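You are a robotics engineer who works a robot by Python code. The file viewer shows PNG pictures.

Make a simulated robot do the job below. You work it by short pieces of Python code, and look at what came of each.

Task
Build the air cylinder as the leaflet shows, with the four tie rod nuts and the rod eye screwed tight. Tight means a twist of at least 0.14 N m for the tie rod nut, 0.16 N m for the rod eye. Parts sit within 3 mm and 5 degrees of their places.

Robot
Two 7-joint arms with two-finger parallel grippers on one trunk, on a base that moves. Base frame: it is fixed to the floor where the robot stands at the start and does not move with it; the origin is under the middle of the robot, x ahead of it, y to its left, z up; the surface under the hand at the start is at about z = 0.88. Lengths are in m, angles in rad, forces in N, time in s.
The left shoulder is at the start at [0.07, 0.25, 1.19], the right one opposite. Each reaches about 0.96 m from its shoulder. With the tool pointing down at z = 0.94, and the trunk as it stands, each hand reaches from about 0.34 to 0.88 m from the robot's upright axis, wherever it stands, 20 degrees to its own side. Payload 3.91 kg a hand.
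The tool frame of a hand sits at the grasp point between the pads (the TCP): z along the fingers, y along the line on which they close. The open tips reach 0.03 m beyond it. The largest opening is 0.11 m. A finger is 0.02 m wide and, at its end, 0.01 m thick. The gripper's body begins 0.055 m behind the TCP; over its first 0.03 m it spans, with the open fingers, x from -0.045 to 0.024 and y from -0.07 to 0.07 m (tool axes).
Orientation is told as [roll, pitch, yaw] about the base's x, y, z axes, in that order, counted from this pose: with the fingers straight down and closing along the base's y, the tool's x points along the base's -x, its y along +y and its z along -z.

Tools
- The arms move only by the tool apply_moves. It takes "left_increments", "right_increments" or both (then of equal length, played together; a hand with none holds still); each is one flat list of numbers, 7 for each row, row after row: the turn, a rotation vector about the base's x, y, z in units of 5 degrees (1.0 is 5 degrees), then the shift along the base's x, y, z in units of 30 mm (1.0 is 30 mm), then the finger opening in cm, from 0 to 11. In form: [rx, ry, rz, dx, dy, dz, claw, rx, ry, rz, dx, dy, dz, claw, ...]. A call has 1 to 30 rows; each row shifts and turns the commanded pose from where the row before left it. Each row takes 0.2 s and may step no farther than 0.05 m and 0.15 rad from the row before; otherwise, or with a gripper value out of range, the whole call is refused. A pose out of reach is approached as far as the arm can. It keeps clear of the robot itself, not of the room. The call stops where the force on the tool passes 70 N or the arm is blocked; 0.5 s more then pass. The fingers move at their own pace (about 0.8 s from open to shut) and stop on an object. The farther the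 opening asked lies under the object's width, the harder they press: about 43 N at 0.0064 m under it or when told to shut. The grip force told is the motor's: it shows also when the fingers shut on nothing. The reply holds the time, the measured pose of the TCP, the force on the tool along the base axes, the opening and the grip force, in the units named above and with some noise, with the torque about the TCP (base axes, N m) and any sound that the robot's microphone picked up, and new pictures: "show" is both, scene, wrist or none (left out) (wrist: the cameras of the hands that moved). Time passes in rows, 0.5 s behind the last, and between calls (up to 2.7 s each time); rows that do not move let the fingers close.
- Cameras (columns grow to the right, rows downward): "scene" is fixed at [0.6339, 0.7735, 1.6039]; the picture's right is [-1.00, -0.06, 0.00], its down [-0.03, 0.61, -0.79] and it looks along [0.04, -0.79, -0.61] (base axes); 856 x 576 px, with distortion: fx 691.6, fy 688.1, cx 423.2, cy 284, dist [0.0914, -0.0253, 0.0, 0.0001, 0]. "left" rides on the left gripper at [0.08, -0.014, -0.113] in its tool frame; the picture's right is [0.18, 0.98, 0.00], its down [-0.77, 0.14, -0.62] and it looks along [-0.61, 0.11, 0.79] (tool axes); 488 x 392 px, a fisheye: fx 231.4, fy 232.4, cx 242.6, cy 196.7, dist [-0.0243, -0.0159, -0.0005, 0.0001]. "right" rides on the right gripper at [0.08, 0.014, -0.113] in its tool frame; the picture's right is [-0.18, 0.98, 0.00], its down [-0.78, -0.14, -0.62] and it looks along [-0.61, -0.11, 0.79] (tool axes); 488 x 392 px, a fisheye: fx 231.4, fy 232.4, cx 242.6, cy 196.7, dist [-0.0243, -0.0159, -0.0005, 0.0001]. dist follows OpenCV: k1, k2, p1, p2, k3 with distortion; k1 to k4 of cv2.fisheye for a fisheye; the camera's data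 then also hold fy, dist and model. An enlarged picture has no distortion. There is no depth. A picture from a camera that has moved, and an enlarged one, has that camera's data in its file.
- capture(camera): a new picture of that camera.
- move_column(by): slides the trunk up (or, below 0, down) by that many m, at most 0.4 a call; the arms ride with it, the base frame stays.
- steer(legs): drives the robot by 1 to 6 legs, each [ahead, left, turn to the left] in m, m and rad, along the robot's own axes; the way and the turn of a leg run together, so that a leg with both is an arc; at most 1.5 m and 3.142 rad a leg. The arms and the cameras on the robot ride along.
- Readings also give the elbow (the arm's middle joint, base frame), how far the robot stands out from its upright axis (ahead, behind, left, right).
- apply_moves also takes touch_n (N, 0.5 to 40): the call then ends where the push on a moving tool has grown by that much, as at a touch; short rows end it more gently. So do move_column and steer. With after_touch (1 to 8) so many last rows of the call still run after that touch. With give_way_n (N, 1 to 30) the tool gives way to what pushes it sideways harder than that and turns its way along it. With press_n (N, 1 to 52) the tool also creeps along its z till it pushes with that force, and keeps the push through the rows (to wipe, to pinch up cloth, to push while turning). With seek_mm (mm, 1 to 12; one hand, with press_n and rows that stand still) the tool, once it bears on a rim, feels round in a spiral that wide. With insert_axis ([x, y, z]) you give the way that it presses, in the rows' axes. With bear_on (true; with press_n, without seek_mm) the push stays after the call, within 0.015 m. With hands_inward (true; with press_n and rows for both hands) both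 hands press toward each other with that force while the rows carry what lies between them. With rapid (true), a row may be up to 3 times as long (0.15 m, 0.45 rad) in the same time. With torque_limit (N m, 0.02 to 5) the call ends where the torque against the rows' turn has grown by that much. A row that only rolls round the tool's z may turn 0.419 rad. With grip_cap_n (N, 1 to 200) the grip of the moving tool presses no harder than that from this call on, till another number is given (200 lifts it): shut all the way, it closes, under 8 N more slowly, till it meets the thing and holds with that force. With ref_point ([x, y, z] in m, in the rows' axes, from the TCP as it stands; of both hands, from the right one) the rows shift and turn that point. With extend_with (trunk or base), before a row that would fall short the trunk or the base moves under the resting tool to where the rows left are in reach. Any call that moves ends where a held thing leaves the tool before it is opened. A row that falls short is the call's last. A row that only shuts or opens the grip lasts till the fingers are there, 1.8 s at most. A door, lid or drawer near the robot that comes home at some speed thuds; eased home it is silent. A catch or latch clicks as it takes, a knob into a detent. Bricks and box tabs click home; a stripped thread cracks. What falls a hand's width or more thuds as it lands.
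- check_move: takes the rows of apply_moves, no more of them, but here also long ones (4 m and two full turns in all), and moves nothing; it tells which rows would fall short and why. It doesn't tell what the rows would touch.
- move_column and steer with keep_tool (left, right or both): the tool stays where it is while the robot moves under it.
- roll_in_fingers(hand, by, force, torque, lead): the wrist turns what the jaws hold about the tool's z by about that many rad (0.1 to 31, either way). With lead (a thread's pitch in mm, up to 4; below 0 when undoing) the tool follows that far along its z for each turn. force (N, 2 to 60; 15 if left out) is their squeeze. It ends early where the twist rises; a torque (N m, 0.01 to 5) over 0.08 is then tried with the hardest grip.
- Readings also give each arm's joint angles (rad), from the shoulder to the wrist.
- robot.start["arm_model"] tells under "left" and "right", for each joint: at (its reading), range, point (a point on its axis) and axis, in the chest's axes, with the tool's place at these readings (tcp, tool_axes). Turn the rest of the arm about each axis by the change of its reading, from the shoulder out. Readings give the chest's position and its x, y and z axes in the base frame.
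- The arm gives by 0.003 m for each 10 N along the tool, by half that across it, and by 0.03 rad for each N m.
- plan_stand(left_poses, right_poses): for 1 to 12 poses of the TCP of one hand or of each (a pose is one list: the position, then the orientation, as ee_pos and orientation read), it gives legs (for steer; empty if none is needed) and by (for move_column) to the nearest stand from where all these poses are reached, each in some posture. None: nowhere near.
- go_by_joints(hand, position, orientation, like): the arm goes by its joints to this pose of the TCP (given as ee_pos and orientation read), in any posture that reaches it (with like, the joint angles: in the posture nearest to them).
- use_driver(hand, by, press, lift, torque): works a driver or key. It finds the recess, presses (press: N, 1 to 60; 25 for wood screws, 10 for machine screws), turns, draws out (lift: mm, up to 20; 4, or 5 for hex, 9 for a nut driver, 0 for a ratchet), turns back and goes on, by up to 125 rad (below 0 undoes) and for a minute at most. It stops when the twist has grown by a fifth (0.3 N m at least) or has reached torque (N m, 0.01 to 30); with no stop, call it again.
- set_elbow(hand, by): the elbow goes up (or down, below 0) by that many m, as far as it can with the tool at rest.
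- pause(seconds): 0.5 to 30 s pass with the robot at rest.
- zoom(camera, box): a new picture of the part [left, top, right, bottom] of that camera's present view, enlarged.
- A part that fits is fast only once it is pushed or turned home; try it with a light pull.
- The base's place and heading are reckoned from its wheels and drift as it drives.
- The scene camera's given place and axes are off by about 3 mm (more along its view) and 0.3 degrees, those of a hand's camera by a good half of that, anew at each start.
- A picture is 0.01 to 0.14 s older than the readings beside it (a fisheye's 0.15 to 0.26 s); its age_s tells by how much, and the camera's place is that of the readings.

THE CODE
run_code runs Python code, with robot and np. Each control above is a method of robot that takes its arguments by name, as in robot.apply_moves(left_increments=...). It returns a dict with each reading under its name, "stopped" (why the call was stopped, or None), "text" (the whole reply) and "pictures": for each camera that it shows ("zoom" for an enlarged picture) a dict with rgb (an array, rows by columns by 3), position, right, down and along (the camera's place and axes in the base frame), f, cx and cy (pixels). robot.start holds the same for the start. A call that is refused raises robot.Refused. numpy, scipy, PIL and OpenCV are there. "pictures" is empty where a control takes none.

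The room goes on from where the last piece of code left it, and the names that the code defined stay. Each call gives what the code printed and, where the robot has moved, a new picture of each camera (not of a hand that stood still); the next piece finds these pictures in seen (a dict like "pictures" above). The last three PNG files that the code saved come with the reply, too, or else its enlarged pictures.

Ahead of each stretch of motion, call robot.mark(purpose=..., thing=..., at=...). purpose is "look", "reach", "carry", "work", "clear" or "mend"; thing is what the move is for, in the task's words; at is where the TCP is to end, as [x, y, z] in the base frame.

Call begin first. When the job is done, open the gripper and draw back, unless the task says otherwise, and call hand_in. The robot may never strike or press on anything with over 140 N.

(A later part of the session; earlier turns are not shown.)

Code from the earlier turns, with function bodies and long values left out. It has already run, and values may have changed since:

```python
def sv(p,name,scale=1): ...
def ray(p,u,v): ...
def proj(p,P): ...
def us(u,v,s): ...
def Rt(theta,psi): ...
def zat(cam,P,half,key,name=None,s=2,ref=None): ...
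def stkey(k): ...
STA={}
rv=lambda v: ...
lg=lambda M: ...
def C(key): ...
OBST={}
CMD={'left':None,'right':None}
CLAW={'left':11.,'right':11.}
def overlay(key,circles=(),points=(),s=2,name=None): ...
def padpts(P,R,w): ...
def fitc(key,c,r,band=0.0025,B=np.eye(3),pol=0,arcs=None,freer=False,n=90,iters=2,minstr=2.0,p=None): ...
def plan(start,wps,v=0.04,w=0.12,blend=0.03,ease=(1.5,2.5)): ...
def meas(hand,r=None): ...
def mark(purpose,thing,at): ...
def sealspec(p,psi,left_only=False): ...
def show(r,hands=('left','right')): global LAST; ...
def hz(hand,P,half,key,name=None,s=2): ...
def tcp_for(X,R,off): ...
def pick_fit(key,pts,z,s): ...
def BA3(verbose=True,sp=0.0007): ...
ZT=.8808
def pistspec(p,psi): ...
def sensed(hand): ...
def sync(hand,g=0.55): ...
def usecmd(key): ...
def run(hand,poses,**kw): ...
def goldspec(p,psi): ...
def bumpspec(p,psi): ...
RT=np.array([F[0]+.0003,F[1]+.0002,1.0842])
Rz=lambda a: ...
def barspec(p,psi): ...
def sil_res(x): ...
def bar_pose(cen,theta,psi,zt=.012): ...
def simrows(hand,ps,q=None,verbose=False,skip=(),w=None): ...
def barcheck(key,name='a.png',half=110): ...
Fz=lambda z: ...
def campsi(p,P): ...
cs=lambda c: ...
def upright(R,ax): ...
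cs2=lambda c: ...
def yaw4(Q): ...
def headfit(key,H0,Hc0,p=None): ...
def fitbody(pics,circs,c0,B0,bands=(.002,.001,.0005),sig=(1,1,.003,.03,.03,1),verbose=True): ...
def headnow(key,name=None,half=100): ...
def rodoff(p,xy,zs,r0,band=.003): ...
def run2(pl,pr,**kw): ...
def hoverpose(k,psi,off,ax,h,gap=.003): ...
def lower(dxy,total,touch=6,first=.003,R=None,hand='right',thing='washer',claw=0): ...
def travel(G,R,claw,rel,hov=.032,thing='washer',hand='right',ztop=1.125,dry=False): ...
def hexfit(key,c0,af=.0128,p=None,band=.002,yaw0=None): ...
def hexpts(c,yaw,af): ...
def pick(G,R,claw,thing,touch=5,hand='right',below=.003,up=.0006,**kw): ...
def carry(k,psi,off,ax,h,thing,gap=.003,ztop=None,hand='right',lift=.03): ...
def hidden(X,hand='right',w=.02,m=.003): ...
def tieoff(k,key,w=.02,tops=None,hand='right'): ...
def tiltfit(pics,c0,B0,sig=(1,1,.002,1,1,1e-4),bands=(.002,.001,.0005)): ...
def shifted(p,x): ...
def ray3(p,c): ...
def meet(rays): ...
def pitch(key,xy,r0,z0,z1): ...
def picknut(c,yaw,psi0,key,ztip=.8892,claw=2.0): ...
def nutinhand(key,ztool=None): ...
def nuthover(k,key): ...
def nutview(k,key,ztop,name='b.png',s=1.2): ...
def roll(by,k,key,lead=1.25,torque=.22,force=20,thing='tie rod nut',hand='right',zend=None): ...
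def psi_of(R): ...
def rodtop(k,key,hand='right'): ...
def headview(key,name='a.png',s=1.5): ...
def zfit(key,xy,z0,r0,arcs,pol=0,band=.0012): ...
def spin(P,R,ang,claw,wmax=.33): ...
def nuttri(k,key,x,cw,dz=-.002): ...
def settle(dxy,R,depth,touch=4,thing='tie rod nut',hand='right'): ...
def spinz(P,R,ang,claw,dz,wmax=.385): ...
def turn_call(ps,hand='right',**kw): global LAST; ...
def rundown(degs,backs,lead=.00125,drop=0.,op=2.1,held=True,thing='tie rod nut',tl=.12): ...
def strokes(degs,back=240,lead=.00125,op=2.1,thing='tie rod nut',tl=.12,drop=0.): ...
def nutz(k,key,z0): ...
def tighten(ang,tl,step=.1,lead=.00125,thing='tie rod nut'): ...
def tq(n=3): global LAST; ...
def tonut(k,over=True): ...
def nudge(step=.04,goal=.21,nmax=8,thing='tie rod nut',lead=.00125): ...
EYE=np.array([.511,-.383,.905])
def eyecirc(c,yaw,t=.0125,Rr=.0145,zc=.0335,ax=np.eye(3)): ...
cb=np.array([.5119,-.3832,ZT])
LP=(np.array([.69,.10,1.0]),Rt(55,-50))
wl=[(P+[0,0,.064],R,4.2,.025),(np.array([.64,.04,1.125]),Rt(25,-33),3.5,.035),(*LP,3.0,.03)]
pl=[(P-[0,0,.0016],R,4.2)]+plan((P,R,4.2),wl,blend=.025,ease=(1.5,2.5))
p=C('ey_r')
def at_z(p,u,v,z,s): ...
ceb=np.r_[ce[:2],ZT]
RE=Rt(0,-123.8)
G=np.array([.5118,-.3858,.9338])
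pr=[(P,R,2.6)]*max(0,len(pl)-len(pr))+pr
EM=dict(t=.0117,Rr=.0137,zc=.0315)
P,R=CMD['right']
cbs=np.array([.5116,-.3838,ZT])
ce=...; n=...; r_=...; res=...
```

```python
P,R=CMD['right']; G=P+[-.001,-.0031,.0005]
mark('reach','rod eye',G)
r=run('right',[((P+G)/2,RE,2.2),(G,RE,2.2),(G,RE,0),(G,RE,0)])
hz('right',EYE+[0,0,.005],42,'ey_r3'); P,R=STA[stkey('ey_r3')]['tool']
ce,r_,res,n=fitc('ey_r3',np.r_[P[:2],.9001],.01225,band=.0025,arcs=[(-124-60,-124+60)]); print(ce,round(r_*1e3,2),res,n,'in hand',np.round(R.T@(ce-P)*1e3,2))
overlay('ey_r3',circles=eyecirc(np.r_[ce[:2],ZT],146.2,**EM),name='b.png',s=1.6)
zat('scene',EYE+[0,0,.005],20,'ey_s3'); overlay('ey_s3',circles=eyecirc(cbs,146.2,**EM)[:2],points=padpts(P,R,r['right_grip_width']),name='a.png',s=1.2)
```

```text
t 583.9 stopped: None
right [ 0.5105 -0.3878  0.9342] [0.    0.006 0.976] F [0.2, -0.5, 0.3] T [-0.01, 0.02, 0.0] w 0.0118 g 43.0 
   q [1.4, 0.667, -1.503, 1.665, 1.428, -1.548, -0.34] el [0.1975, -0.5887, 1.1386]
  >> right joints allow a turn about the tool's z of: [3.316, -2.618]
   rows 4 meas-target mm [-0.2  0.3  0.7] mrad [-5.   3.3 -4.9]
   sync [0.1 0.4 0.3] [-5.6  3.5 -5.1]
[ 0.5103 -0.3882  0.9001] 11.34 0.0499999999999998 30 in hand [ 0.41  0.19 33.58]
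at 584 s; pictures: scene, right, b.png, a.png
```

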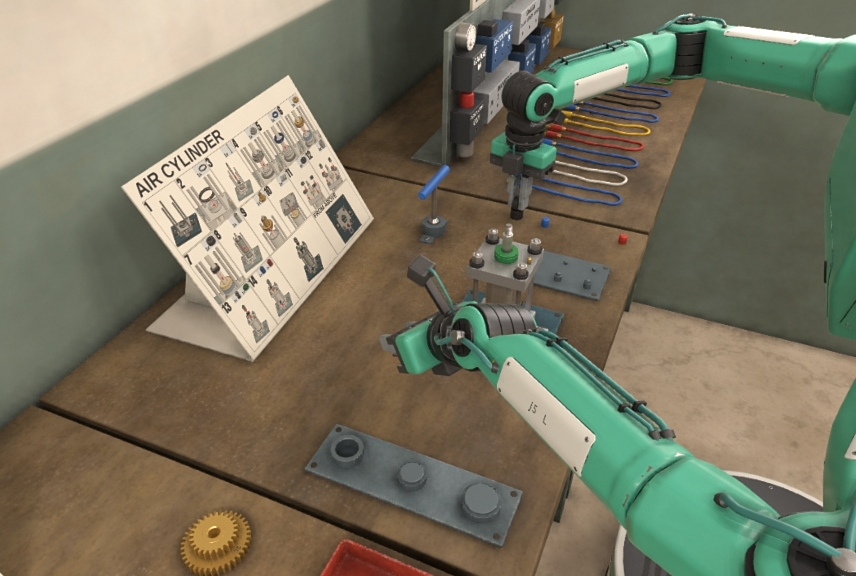

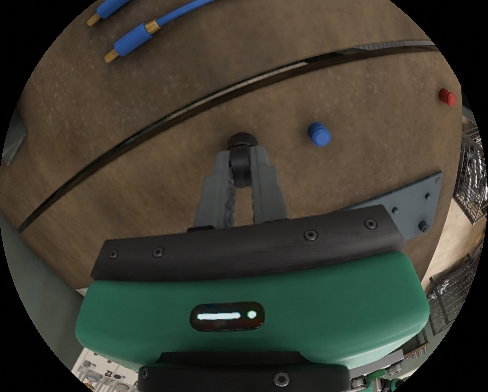

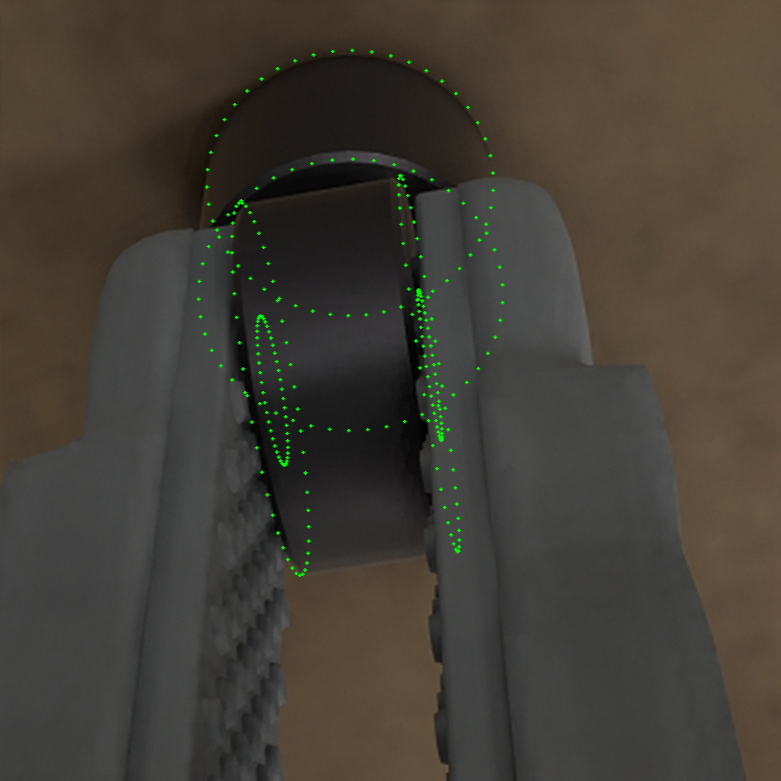

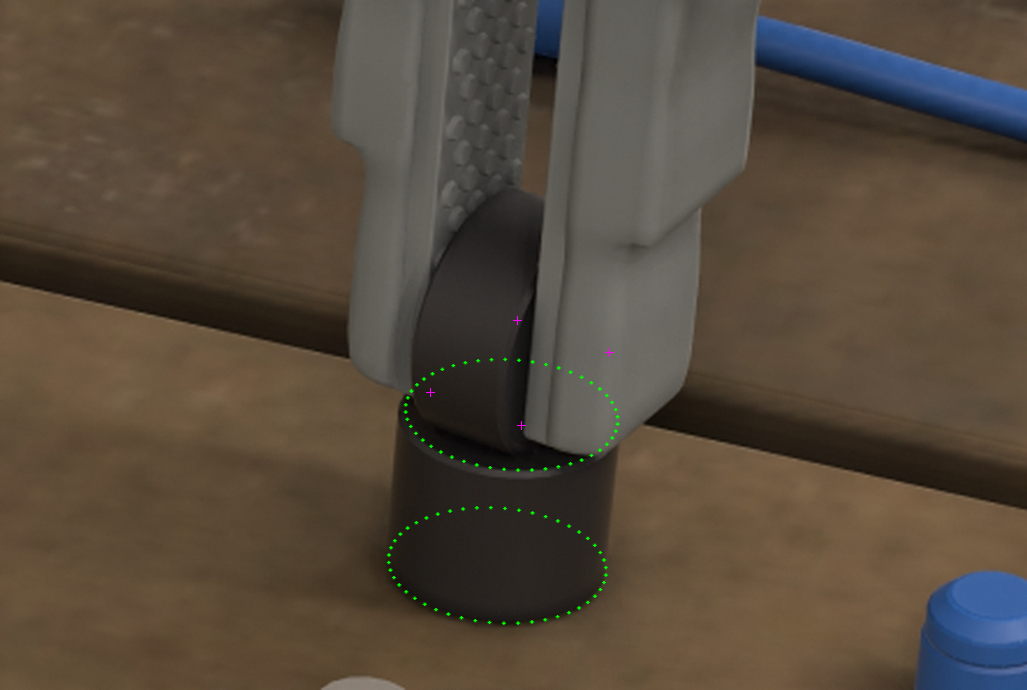

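```python
offE=np.array([0,.0001,.0529]); axE=R.T@np.array([0,0,1.])
REh=upright(Rt(0,-10),axE); Ph=tcp_for(np.r_[RT[:2],RT[2]+.005],REh,offE); P,R=CMD['right']; Rm=lambda t: rv(t*lg(REh@R.T))@R
wps=[(P+[0,0,.04],R,0,.018),(np.array([.53,-.25,1.10]),Rm(.5),0,.028),(np.r_[Ph[:2]+[-.006,-.045],Ph[2]+.015],Rm(.95),0,.028),(Ph+[0,0,.008],REh,0,.015),(Ph,REh,0,.008)]
ps=plan((P,R,0),wps,blend=.025,ease=(1.5,2.5),w=.13); simrows('right',ps[2:],w=.012)
mark('carry','rod eye',Ph-[0,0,.015]); r=run('right',ps)
P,R=CMD['right']; cw=P+R@offE
x=tieoff('none','ew',w=.024); print('eye-rod',(cw-RT-x)*1e3)
hz('right',Fz(1.085),45,'ey_r4'); overlay('ey_r4',circles=eyecirc(cw,80,**EM)[:2]+[(np.r_[RT[:2],1.05]+x,.007),(np.r_[RT[:2],1.068]+x,.007)],name='b.png',s=1.6)
zat('scene',Fz(1.09),20,'ey_s4'); overlay('ey_s4',circles=eyecirc(np.r_[RT[:2],cw[2]],80,**EM)[:2]+[(np.r_[RT[:2],1.068],.007)],name='a.png',s=1.3)
```

```text
rows 21 max err 0.0001 max step 0.11 min|j6| 1.61 arm (158, 'drv3', 0) hand ((28.1, 'tips', 'rod'), 20) end [ 1.71 -0.1  -1.36  1.3   1.65 -1.79 -1.91] [ 0.36 -0.34  1.25]
t 589.7 stopped: None
right [ 0.5568 -0.038   1.142 ] [-0.004  0.     2.968] F [0.3, 0.1, -0.8] T [-0.02, 0.04, 0.0] w 0.0118 g 43.0 
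   q [1.744, -0.08, -1.396, 1.325, 1.7, -1.759, -1.897] el [0.3587, -0.3466, 1.2621]
  >> right joints allow a turn about the tool's z of: [5.236, -1.047]
   rows 23 meas-target mm [-2.1 -0.2 -0.1] mrad [4.5 2.9 0.9]
   sync [-1.2  0.7  0.3] [4.  2.4 1. ]
tFL [-0.42 -0.83] 2.88 0.05 89
tFR [-0.49 -0.53] 2.9 0.05 90
fixture offset mm [-0.53 -0.65 -0.34]
eye-rod [-0.1743  1.1374  5.4855]
at 590 s; pictures: scene, right, t.png, b.png, a.png
```

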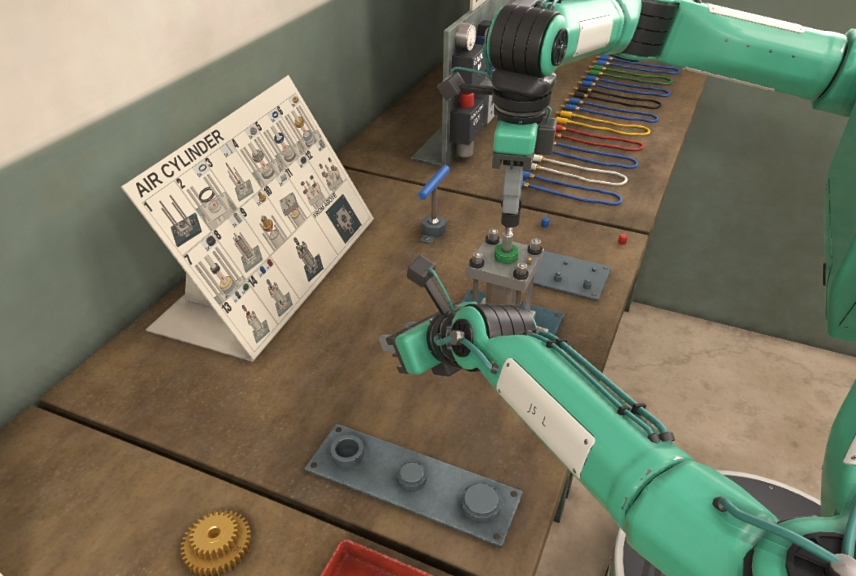

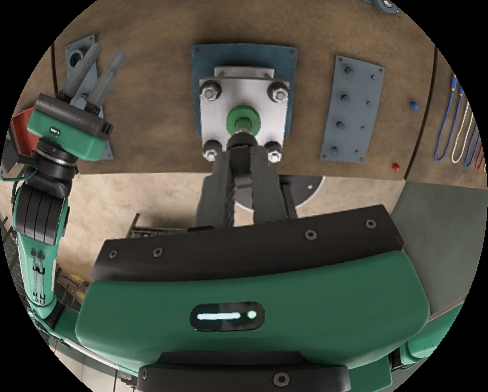

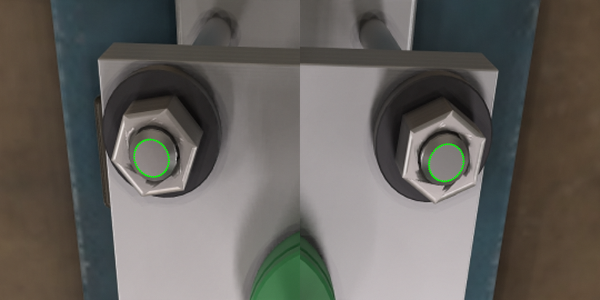

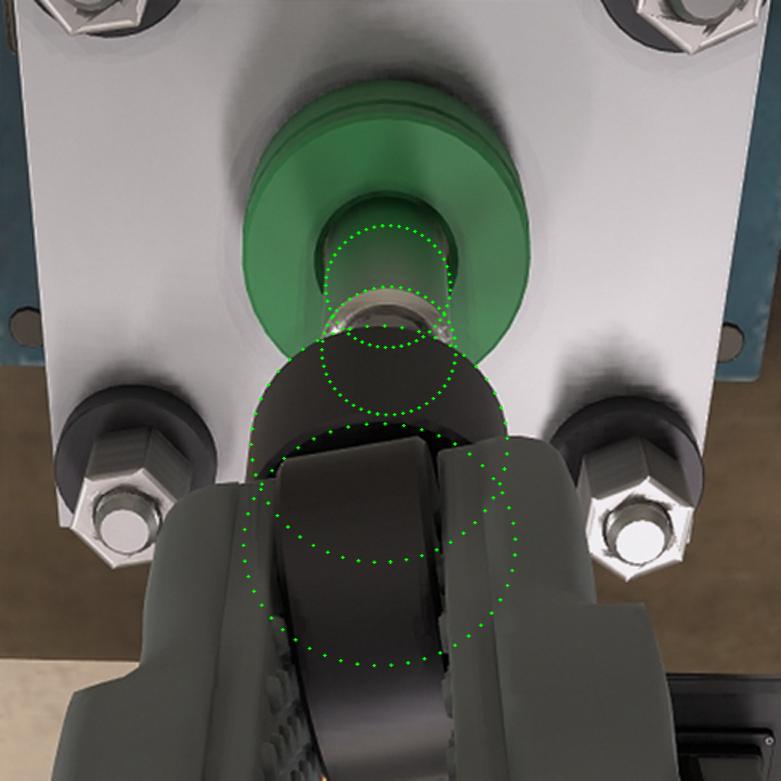

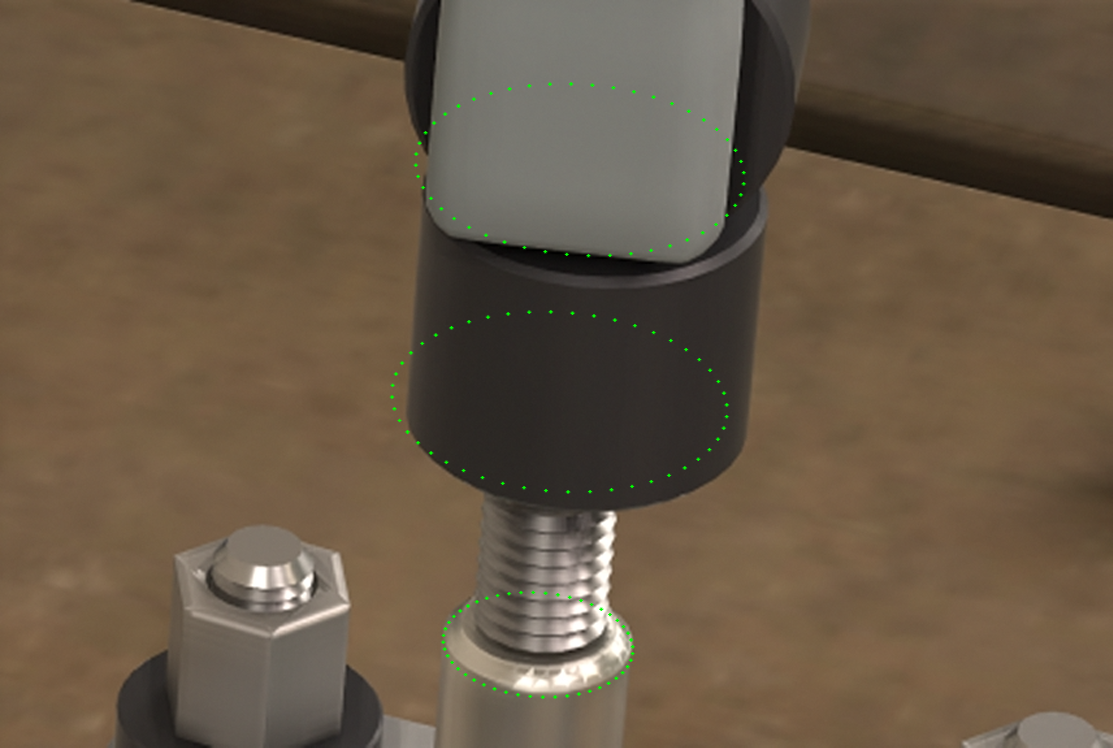

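```python
import inspect
print(CMD['right'][0], psi_of(CMD['right'][1]), CLAW, offE)
zat('scene',RT+[0,0,0.0],40,'e0','a.png',s=1)
hz('right',RT+[0,0,0.0],45,'e1','b.png',s=2)
sv(robot.capture(camera='scene')['pictures']['scene'],'c.png',1)
```

```text
[ 0.5583 -0.0374  1.1422] -9.969383354606736 {'left': np.float64(3.0), 'right': np.float64(0.0)} [0.     0.0001 0.0529]
at 590 s; pictures: a.png, b.png, c.png
```

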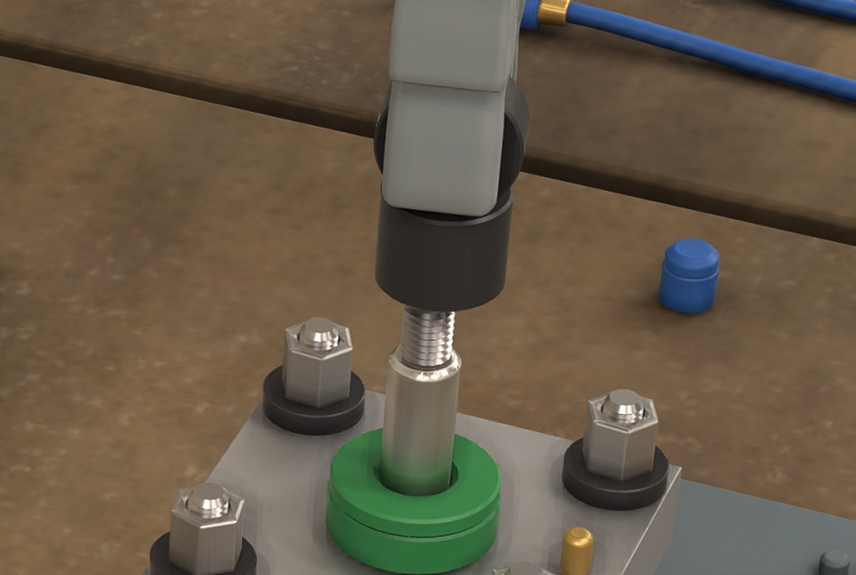

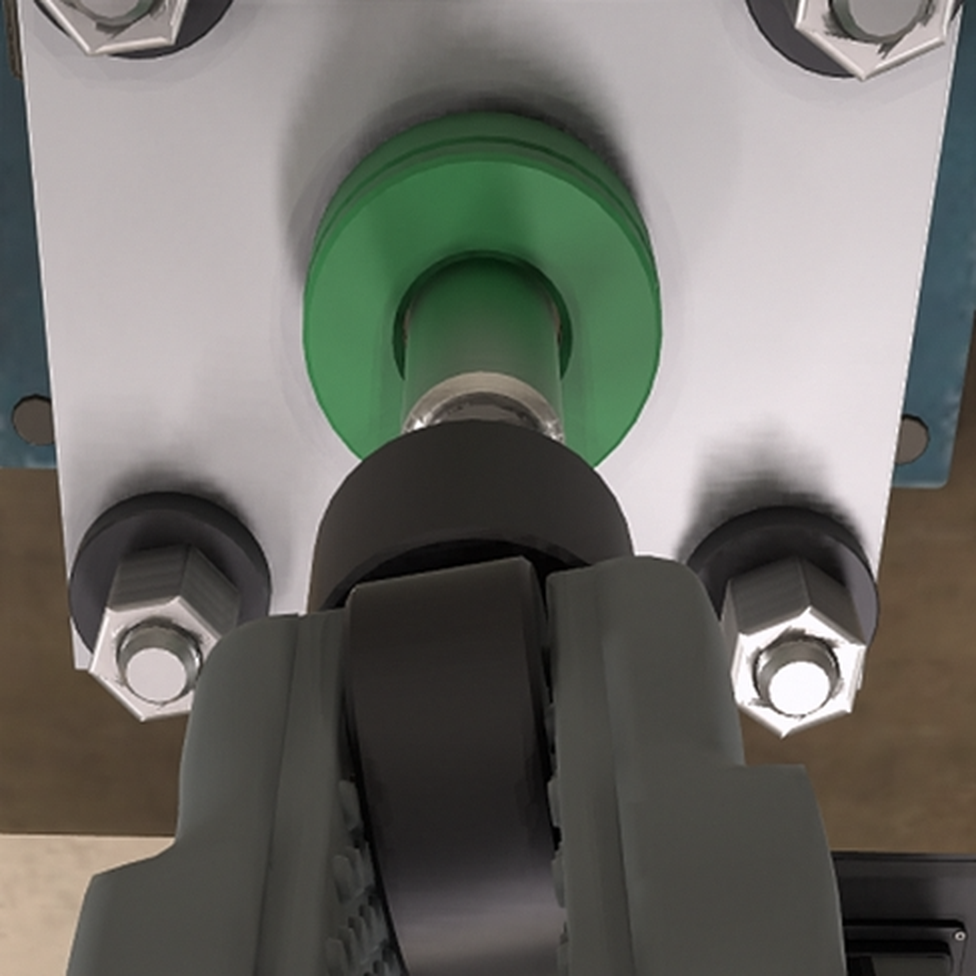

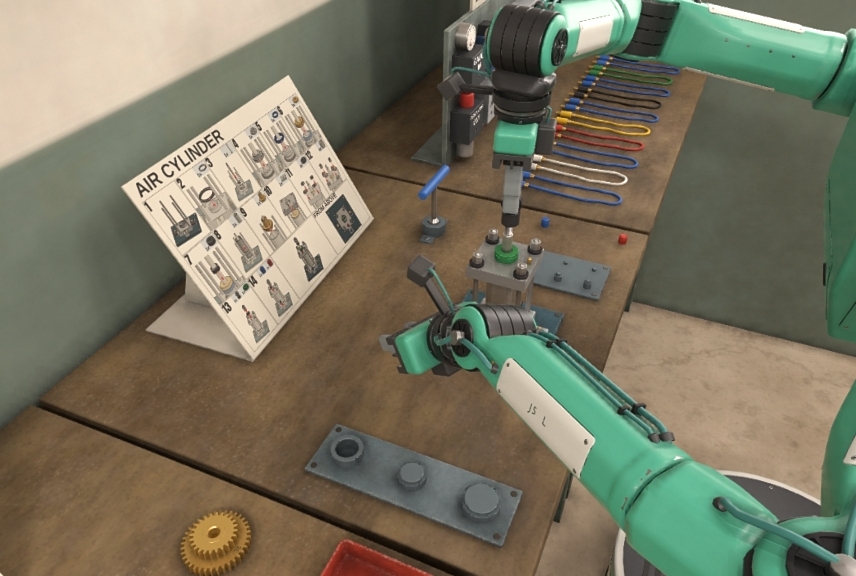

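```python
r=settle(np.array([.0012,-.0010]),REh,.016,thing='rod eye')
zat('scene',RT+[0,0,0.0],40,'e0','a.png',s=1)
hz('right',RT+[0,0,0.0],45,'e1','b.png',s=2)
```

```text
t 591.9 stopped: stopped in row 9 (right hand): the force on the tool changed by as much as was asked; the commanded pose now lies on the row's line, as far along as the tool got
right [ 0.5584 -0.0383  1.1308] [-0.002  0.     2.968] F [0.2, -0.5, 0.6] T [-0.03, -0.04, -0.01] w 0.0118 g 42.9 
   q [1.724, -0.077, -1.405, 1.332, 1.682, -1.749, -1.899] el [0.3613, -0.3487, 1.2536]
  >> right joints allow a turn about the tool's z of: [5.236, -1.047]
   rows 12 meas-target mm [-1.1  0.1  9.1] mrad [2.5 3.2 0.9]
   sync [-0.5  0.1  0.7] [2.  3.1 0.7]
down [  0.1  -0.9 -11.4] expected 16.0
at 592 s; pictures: scene, right, a.png, b.png
```

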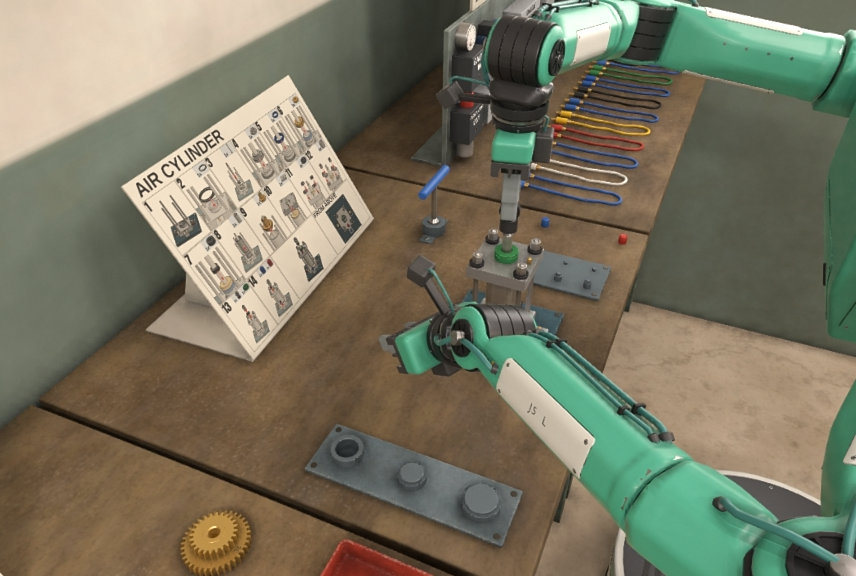

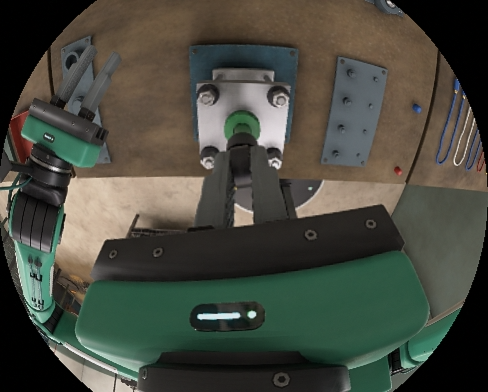

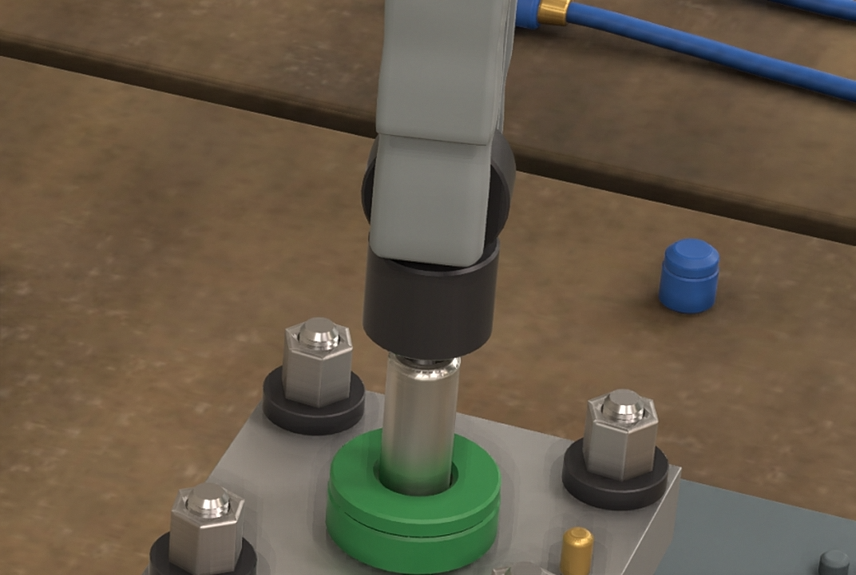

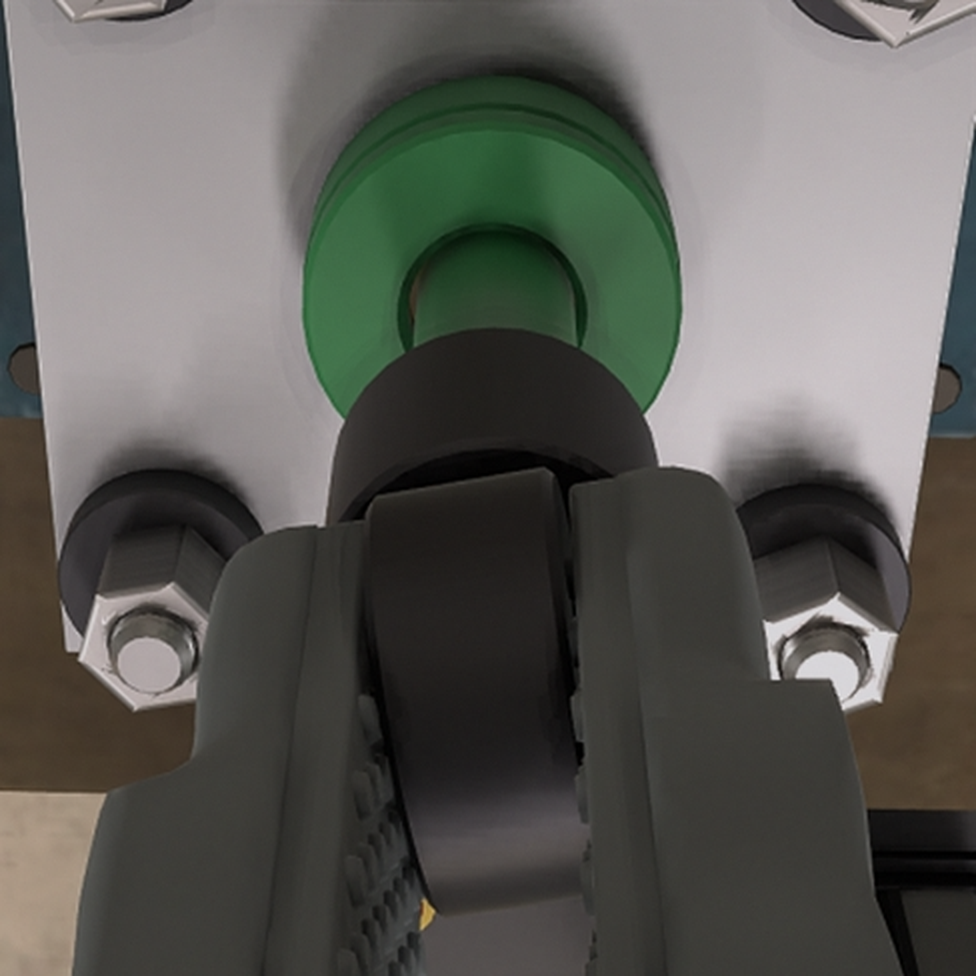

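```python
r=rundown([220],[],lead=.0015,thing='rod eye')
zat('scene',RT+[0,0,0.0],40,'e0','a.png',s=1)
hz('right',RT+[0,0,0.0],45,'e1','b.png',s=2)
```

```text
t 594.5 P [0.5589, -0.0397, 1.1314] psi 130 F [-2.5, 0.7, -0.8] T [0.11, 0.0, 0.07] w 0.0118 j67 [-1.613, 1.909] []
at 594 s; pictures: scene, right, a.png, b.png
```

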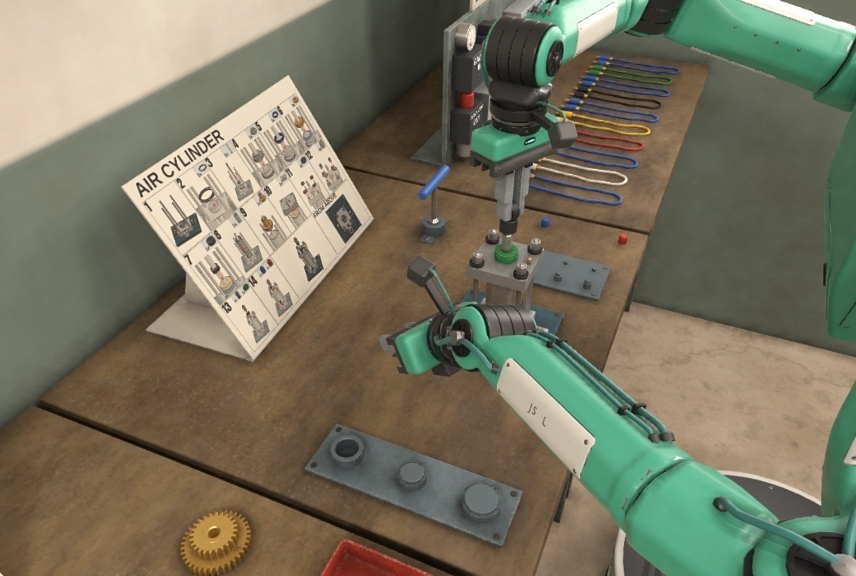

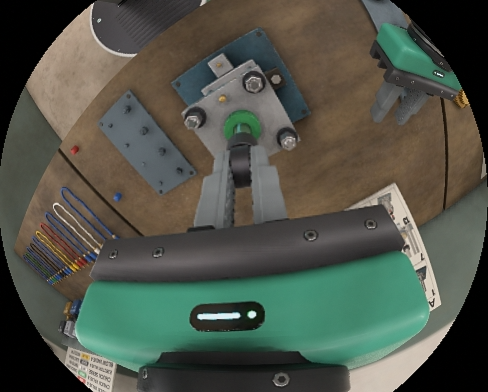

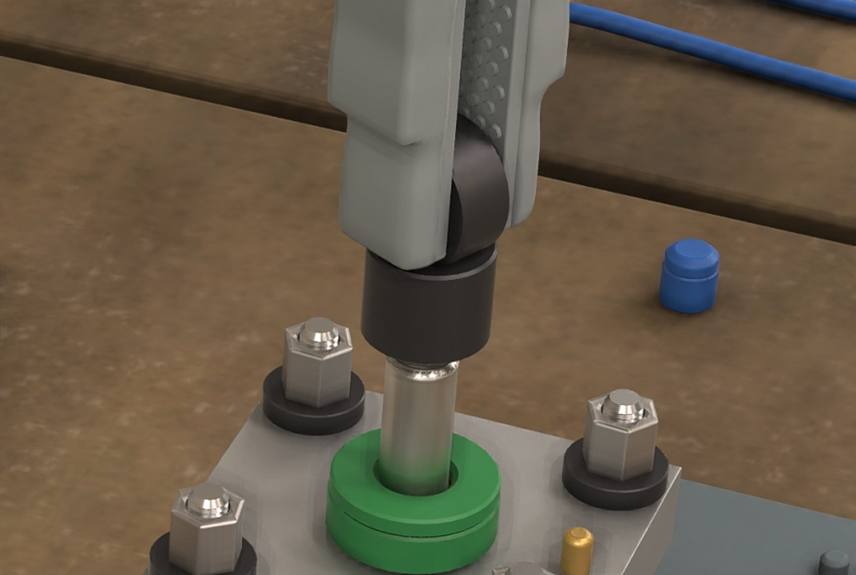

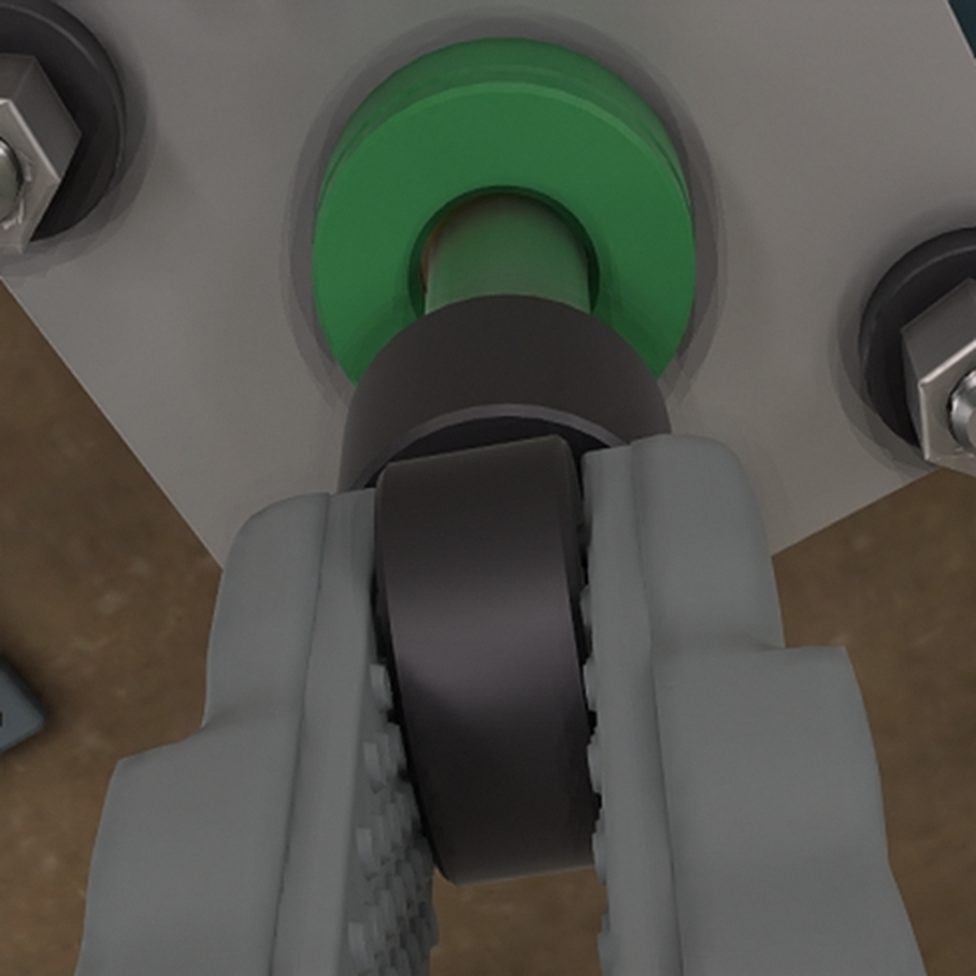

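```python
r=strokes([180,180],back=180,lead=.0015,op=3.7,thing='rod eye',tl=.14)
zat('scene',RT+[0,0,0.0],40,'e2','a.png',s=1)
hz('right',RT+[0,0,0.0],45,'e3','b.png',s=2)
```

```text
t 600.1 P [0.5591, -0.0375, 1.1287] psi 130 F [-2.6, -0.2, -0.3] T [0.08, 0.17, 0.03] w 0.0118 j67 [-1.607, 1.909] []
t 605.7 P [0.5588, -0.0379, 1.1285] psi 130 F [-1.0, 2.8, -0.5] T [0.11, 0.01, 0.04] w 0.0118 j67 [-1.618, 1.913] []
at 606 s; pictures: scene, a.png, b.png
```

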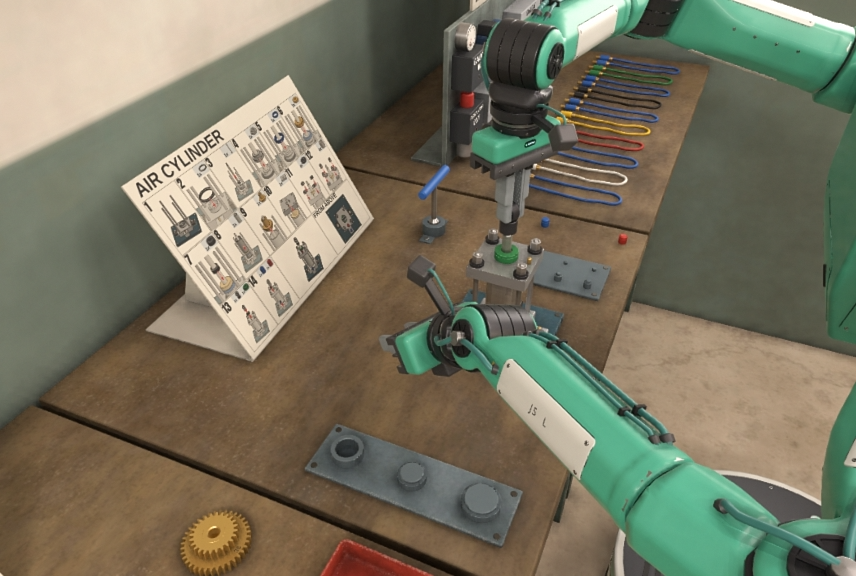

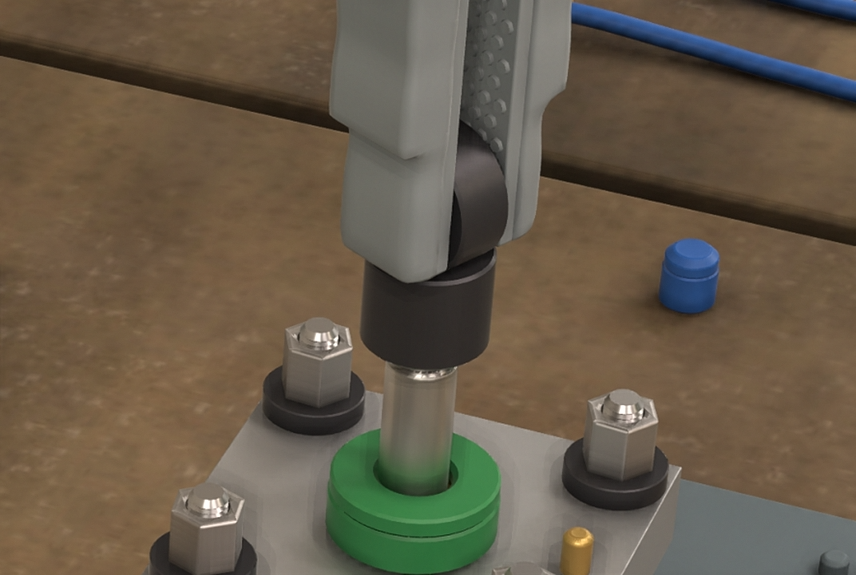

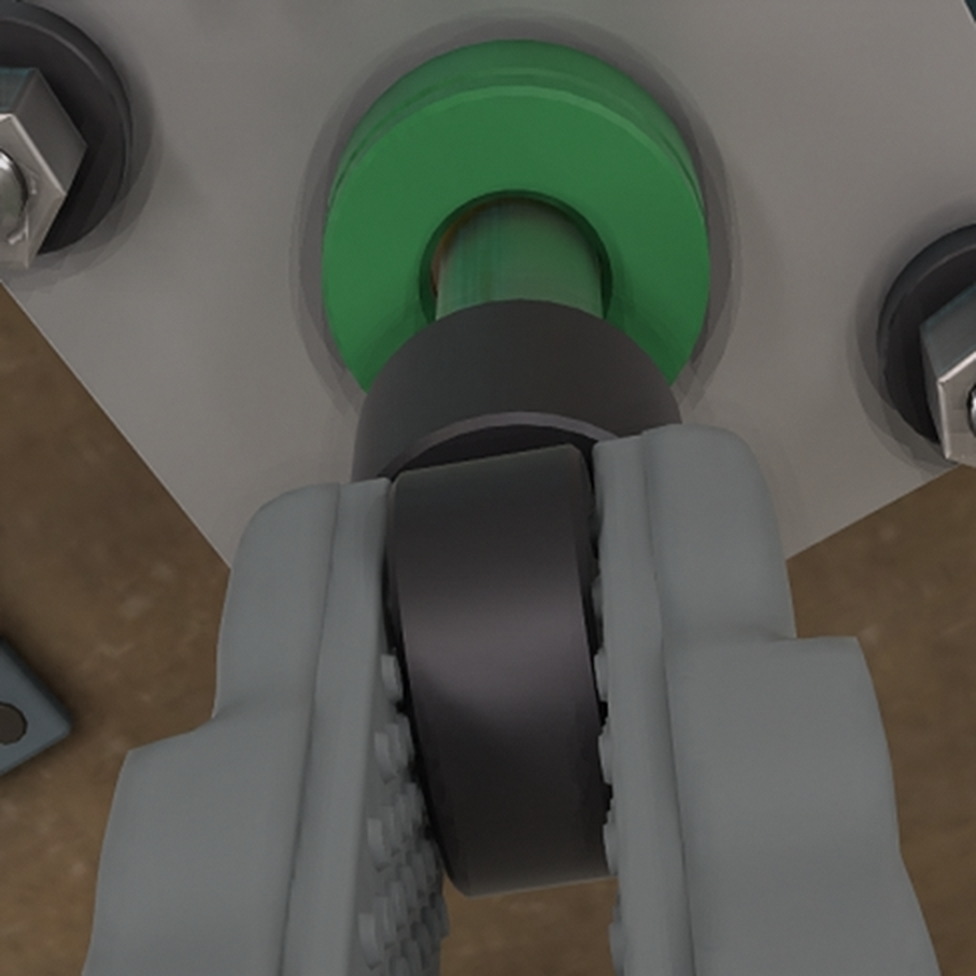

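```python
def eyebase(key):
    p=C(key); g=p['rgb'].astype(float).mean(2)
    best=[]
    for z in np.arange(1.064,1.082,.0001):
        c=np.r_[RT[:2],z]; a=np.radians(np.linspace(60,110,15))
        q=proj(p,c+.01225*np.c_[np.cos(a),np.sin(a),0*a])
        from scipy.ndimage import map_coordinates as mc
        best.append((np.median(mc(g,[q[:,1]+2,q[:,0]],order=1)-mc(g,[q[:,1]-2,q[:,0]],order=1)),z))
    return round(max(best)[1],4)
print(eyebase('e0'),eyebase('e2'))
zb=eyebase('e2')
overlay('e2',circles=[(np.r_[RT[:2],zb],.01225),(np.r_[RT[:2],1.0695],.006)],s=2,name='a.png')
print(CMD['right'][0])
```

```text
1.074 1.074
[ 0.5592 -0.0384  1.1284]
at 606 s; pictures: a.png
```

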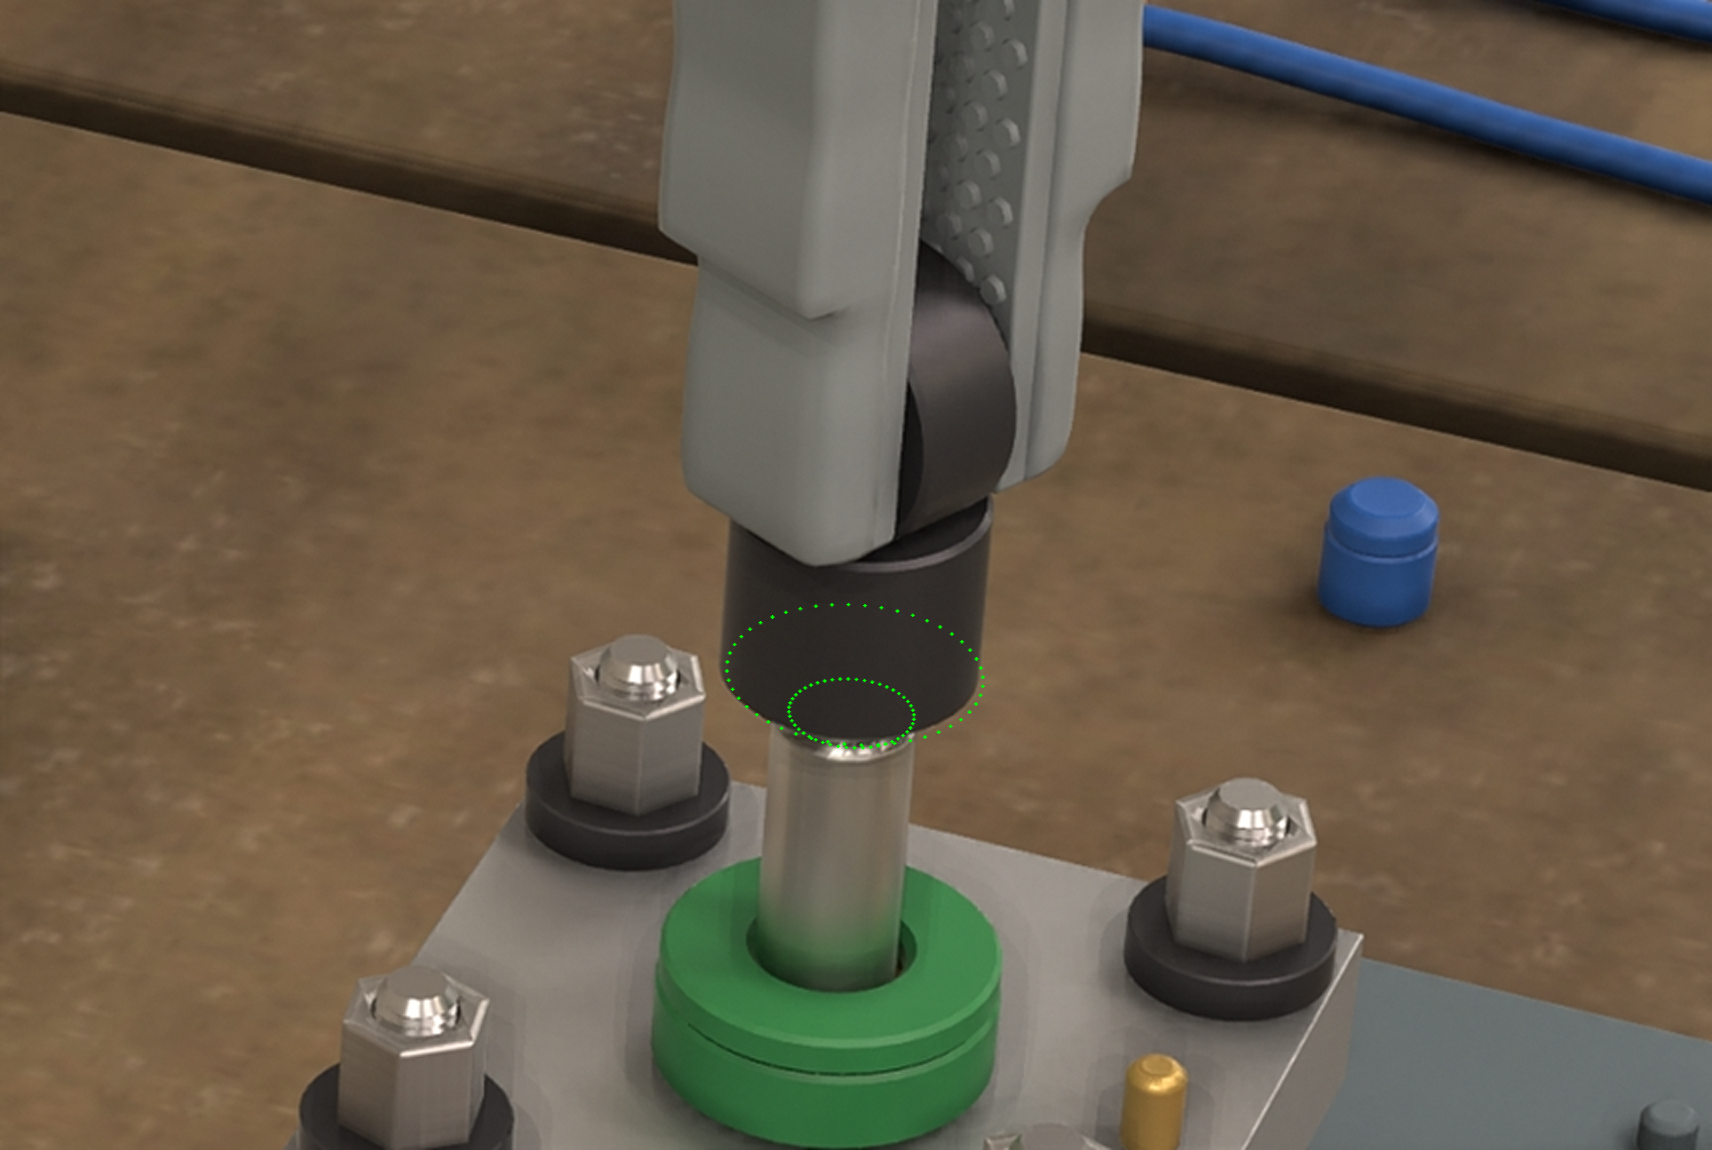

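```python
from scipy.ndimage import map_coordinates as mc
def eyebase(key,c0=(0.5596,-0.0379)):
    p=C(key); g=p['rgb'].astype(float)[...,0]
    best=[]
    for z in np.arange(1.062,1.082,.0001):
        c=np.r_[c0,z]; a=np.radians(np.r_[np.linspace(28,44,8),np.linspace(126,142,8)])
        q=proj(p,c+.01225*np.c_[np.cos(a),np.sin(a),0*a])
        best.append((np.mean(mc(g,[q[:,1]+2,q[:,0]],order=1)-mc(g,[q[:,1]-2,q[:,0]],order=1)),z))
    return round(max(best)[1],4)
print(eyebase('e0'),eyebase('e2'))
r=strokes([180]*4,back=180,lead=.0015,op=3.7,thing='rod eye',tl=.14,drop=-.0008)
zat('scene',RT+[0,0,0.0],40,'e4',None)
zb=eyebase('e4'); print(zb)
overlay('e4',circles=[(np.r_[.5596,-.0379,zb],.01225)],s=1,name='a.png')
hz('right',RT+[0,0,0.0],45,'e3','b.png',s=2)
```

```text
1.0759 1.0746
t 611.4 P [0.5583, -0.0372, 1.1285] psi 130 F [-3.4, 2.0, 0.3] T [0.23, 0.29, 0.02] w 0.0118 j67 [-1.616, 1.915] []
t 617.9 P [0.5588, -0.0381, 1.1263] psi 130 F [-1.1, 0.1, 0.3] T [0.08, 0.0, -0.01] w 0.0118 j67 [-1.62, 1.916] []
t 623.5 P [0.5591, -0.0401, 1.1267] psi 130 F [-4.3, 0.7, -0.5] T [0.01, 0.01, 0.02] w 0.0118 j67 [-1.63, 1.92] []
t 629.1 P [0.5588, -0.0396, 1.1265] psi 130 F [-2.5, 0.0, 3.9] T [0.02, 0.02, 0.04] w 0.0118 j67 [-1.625, 1.915] []
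1.0718
at 629 s; pictures: scene, a.png, b.png
```

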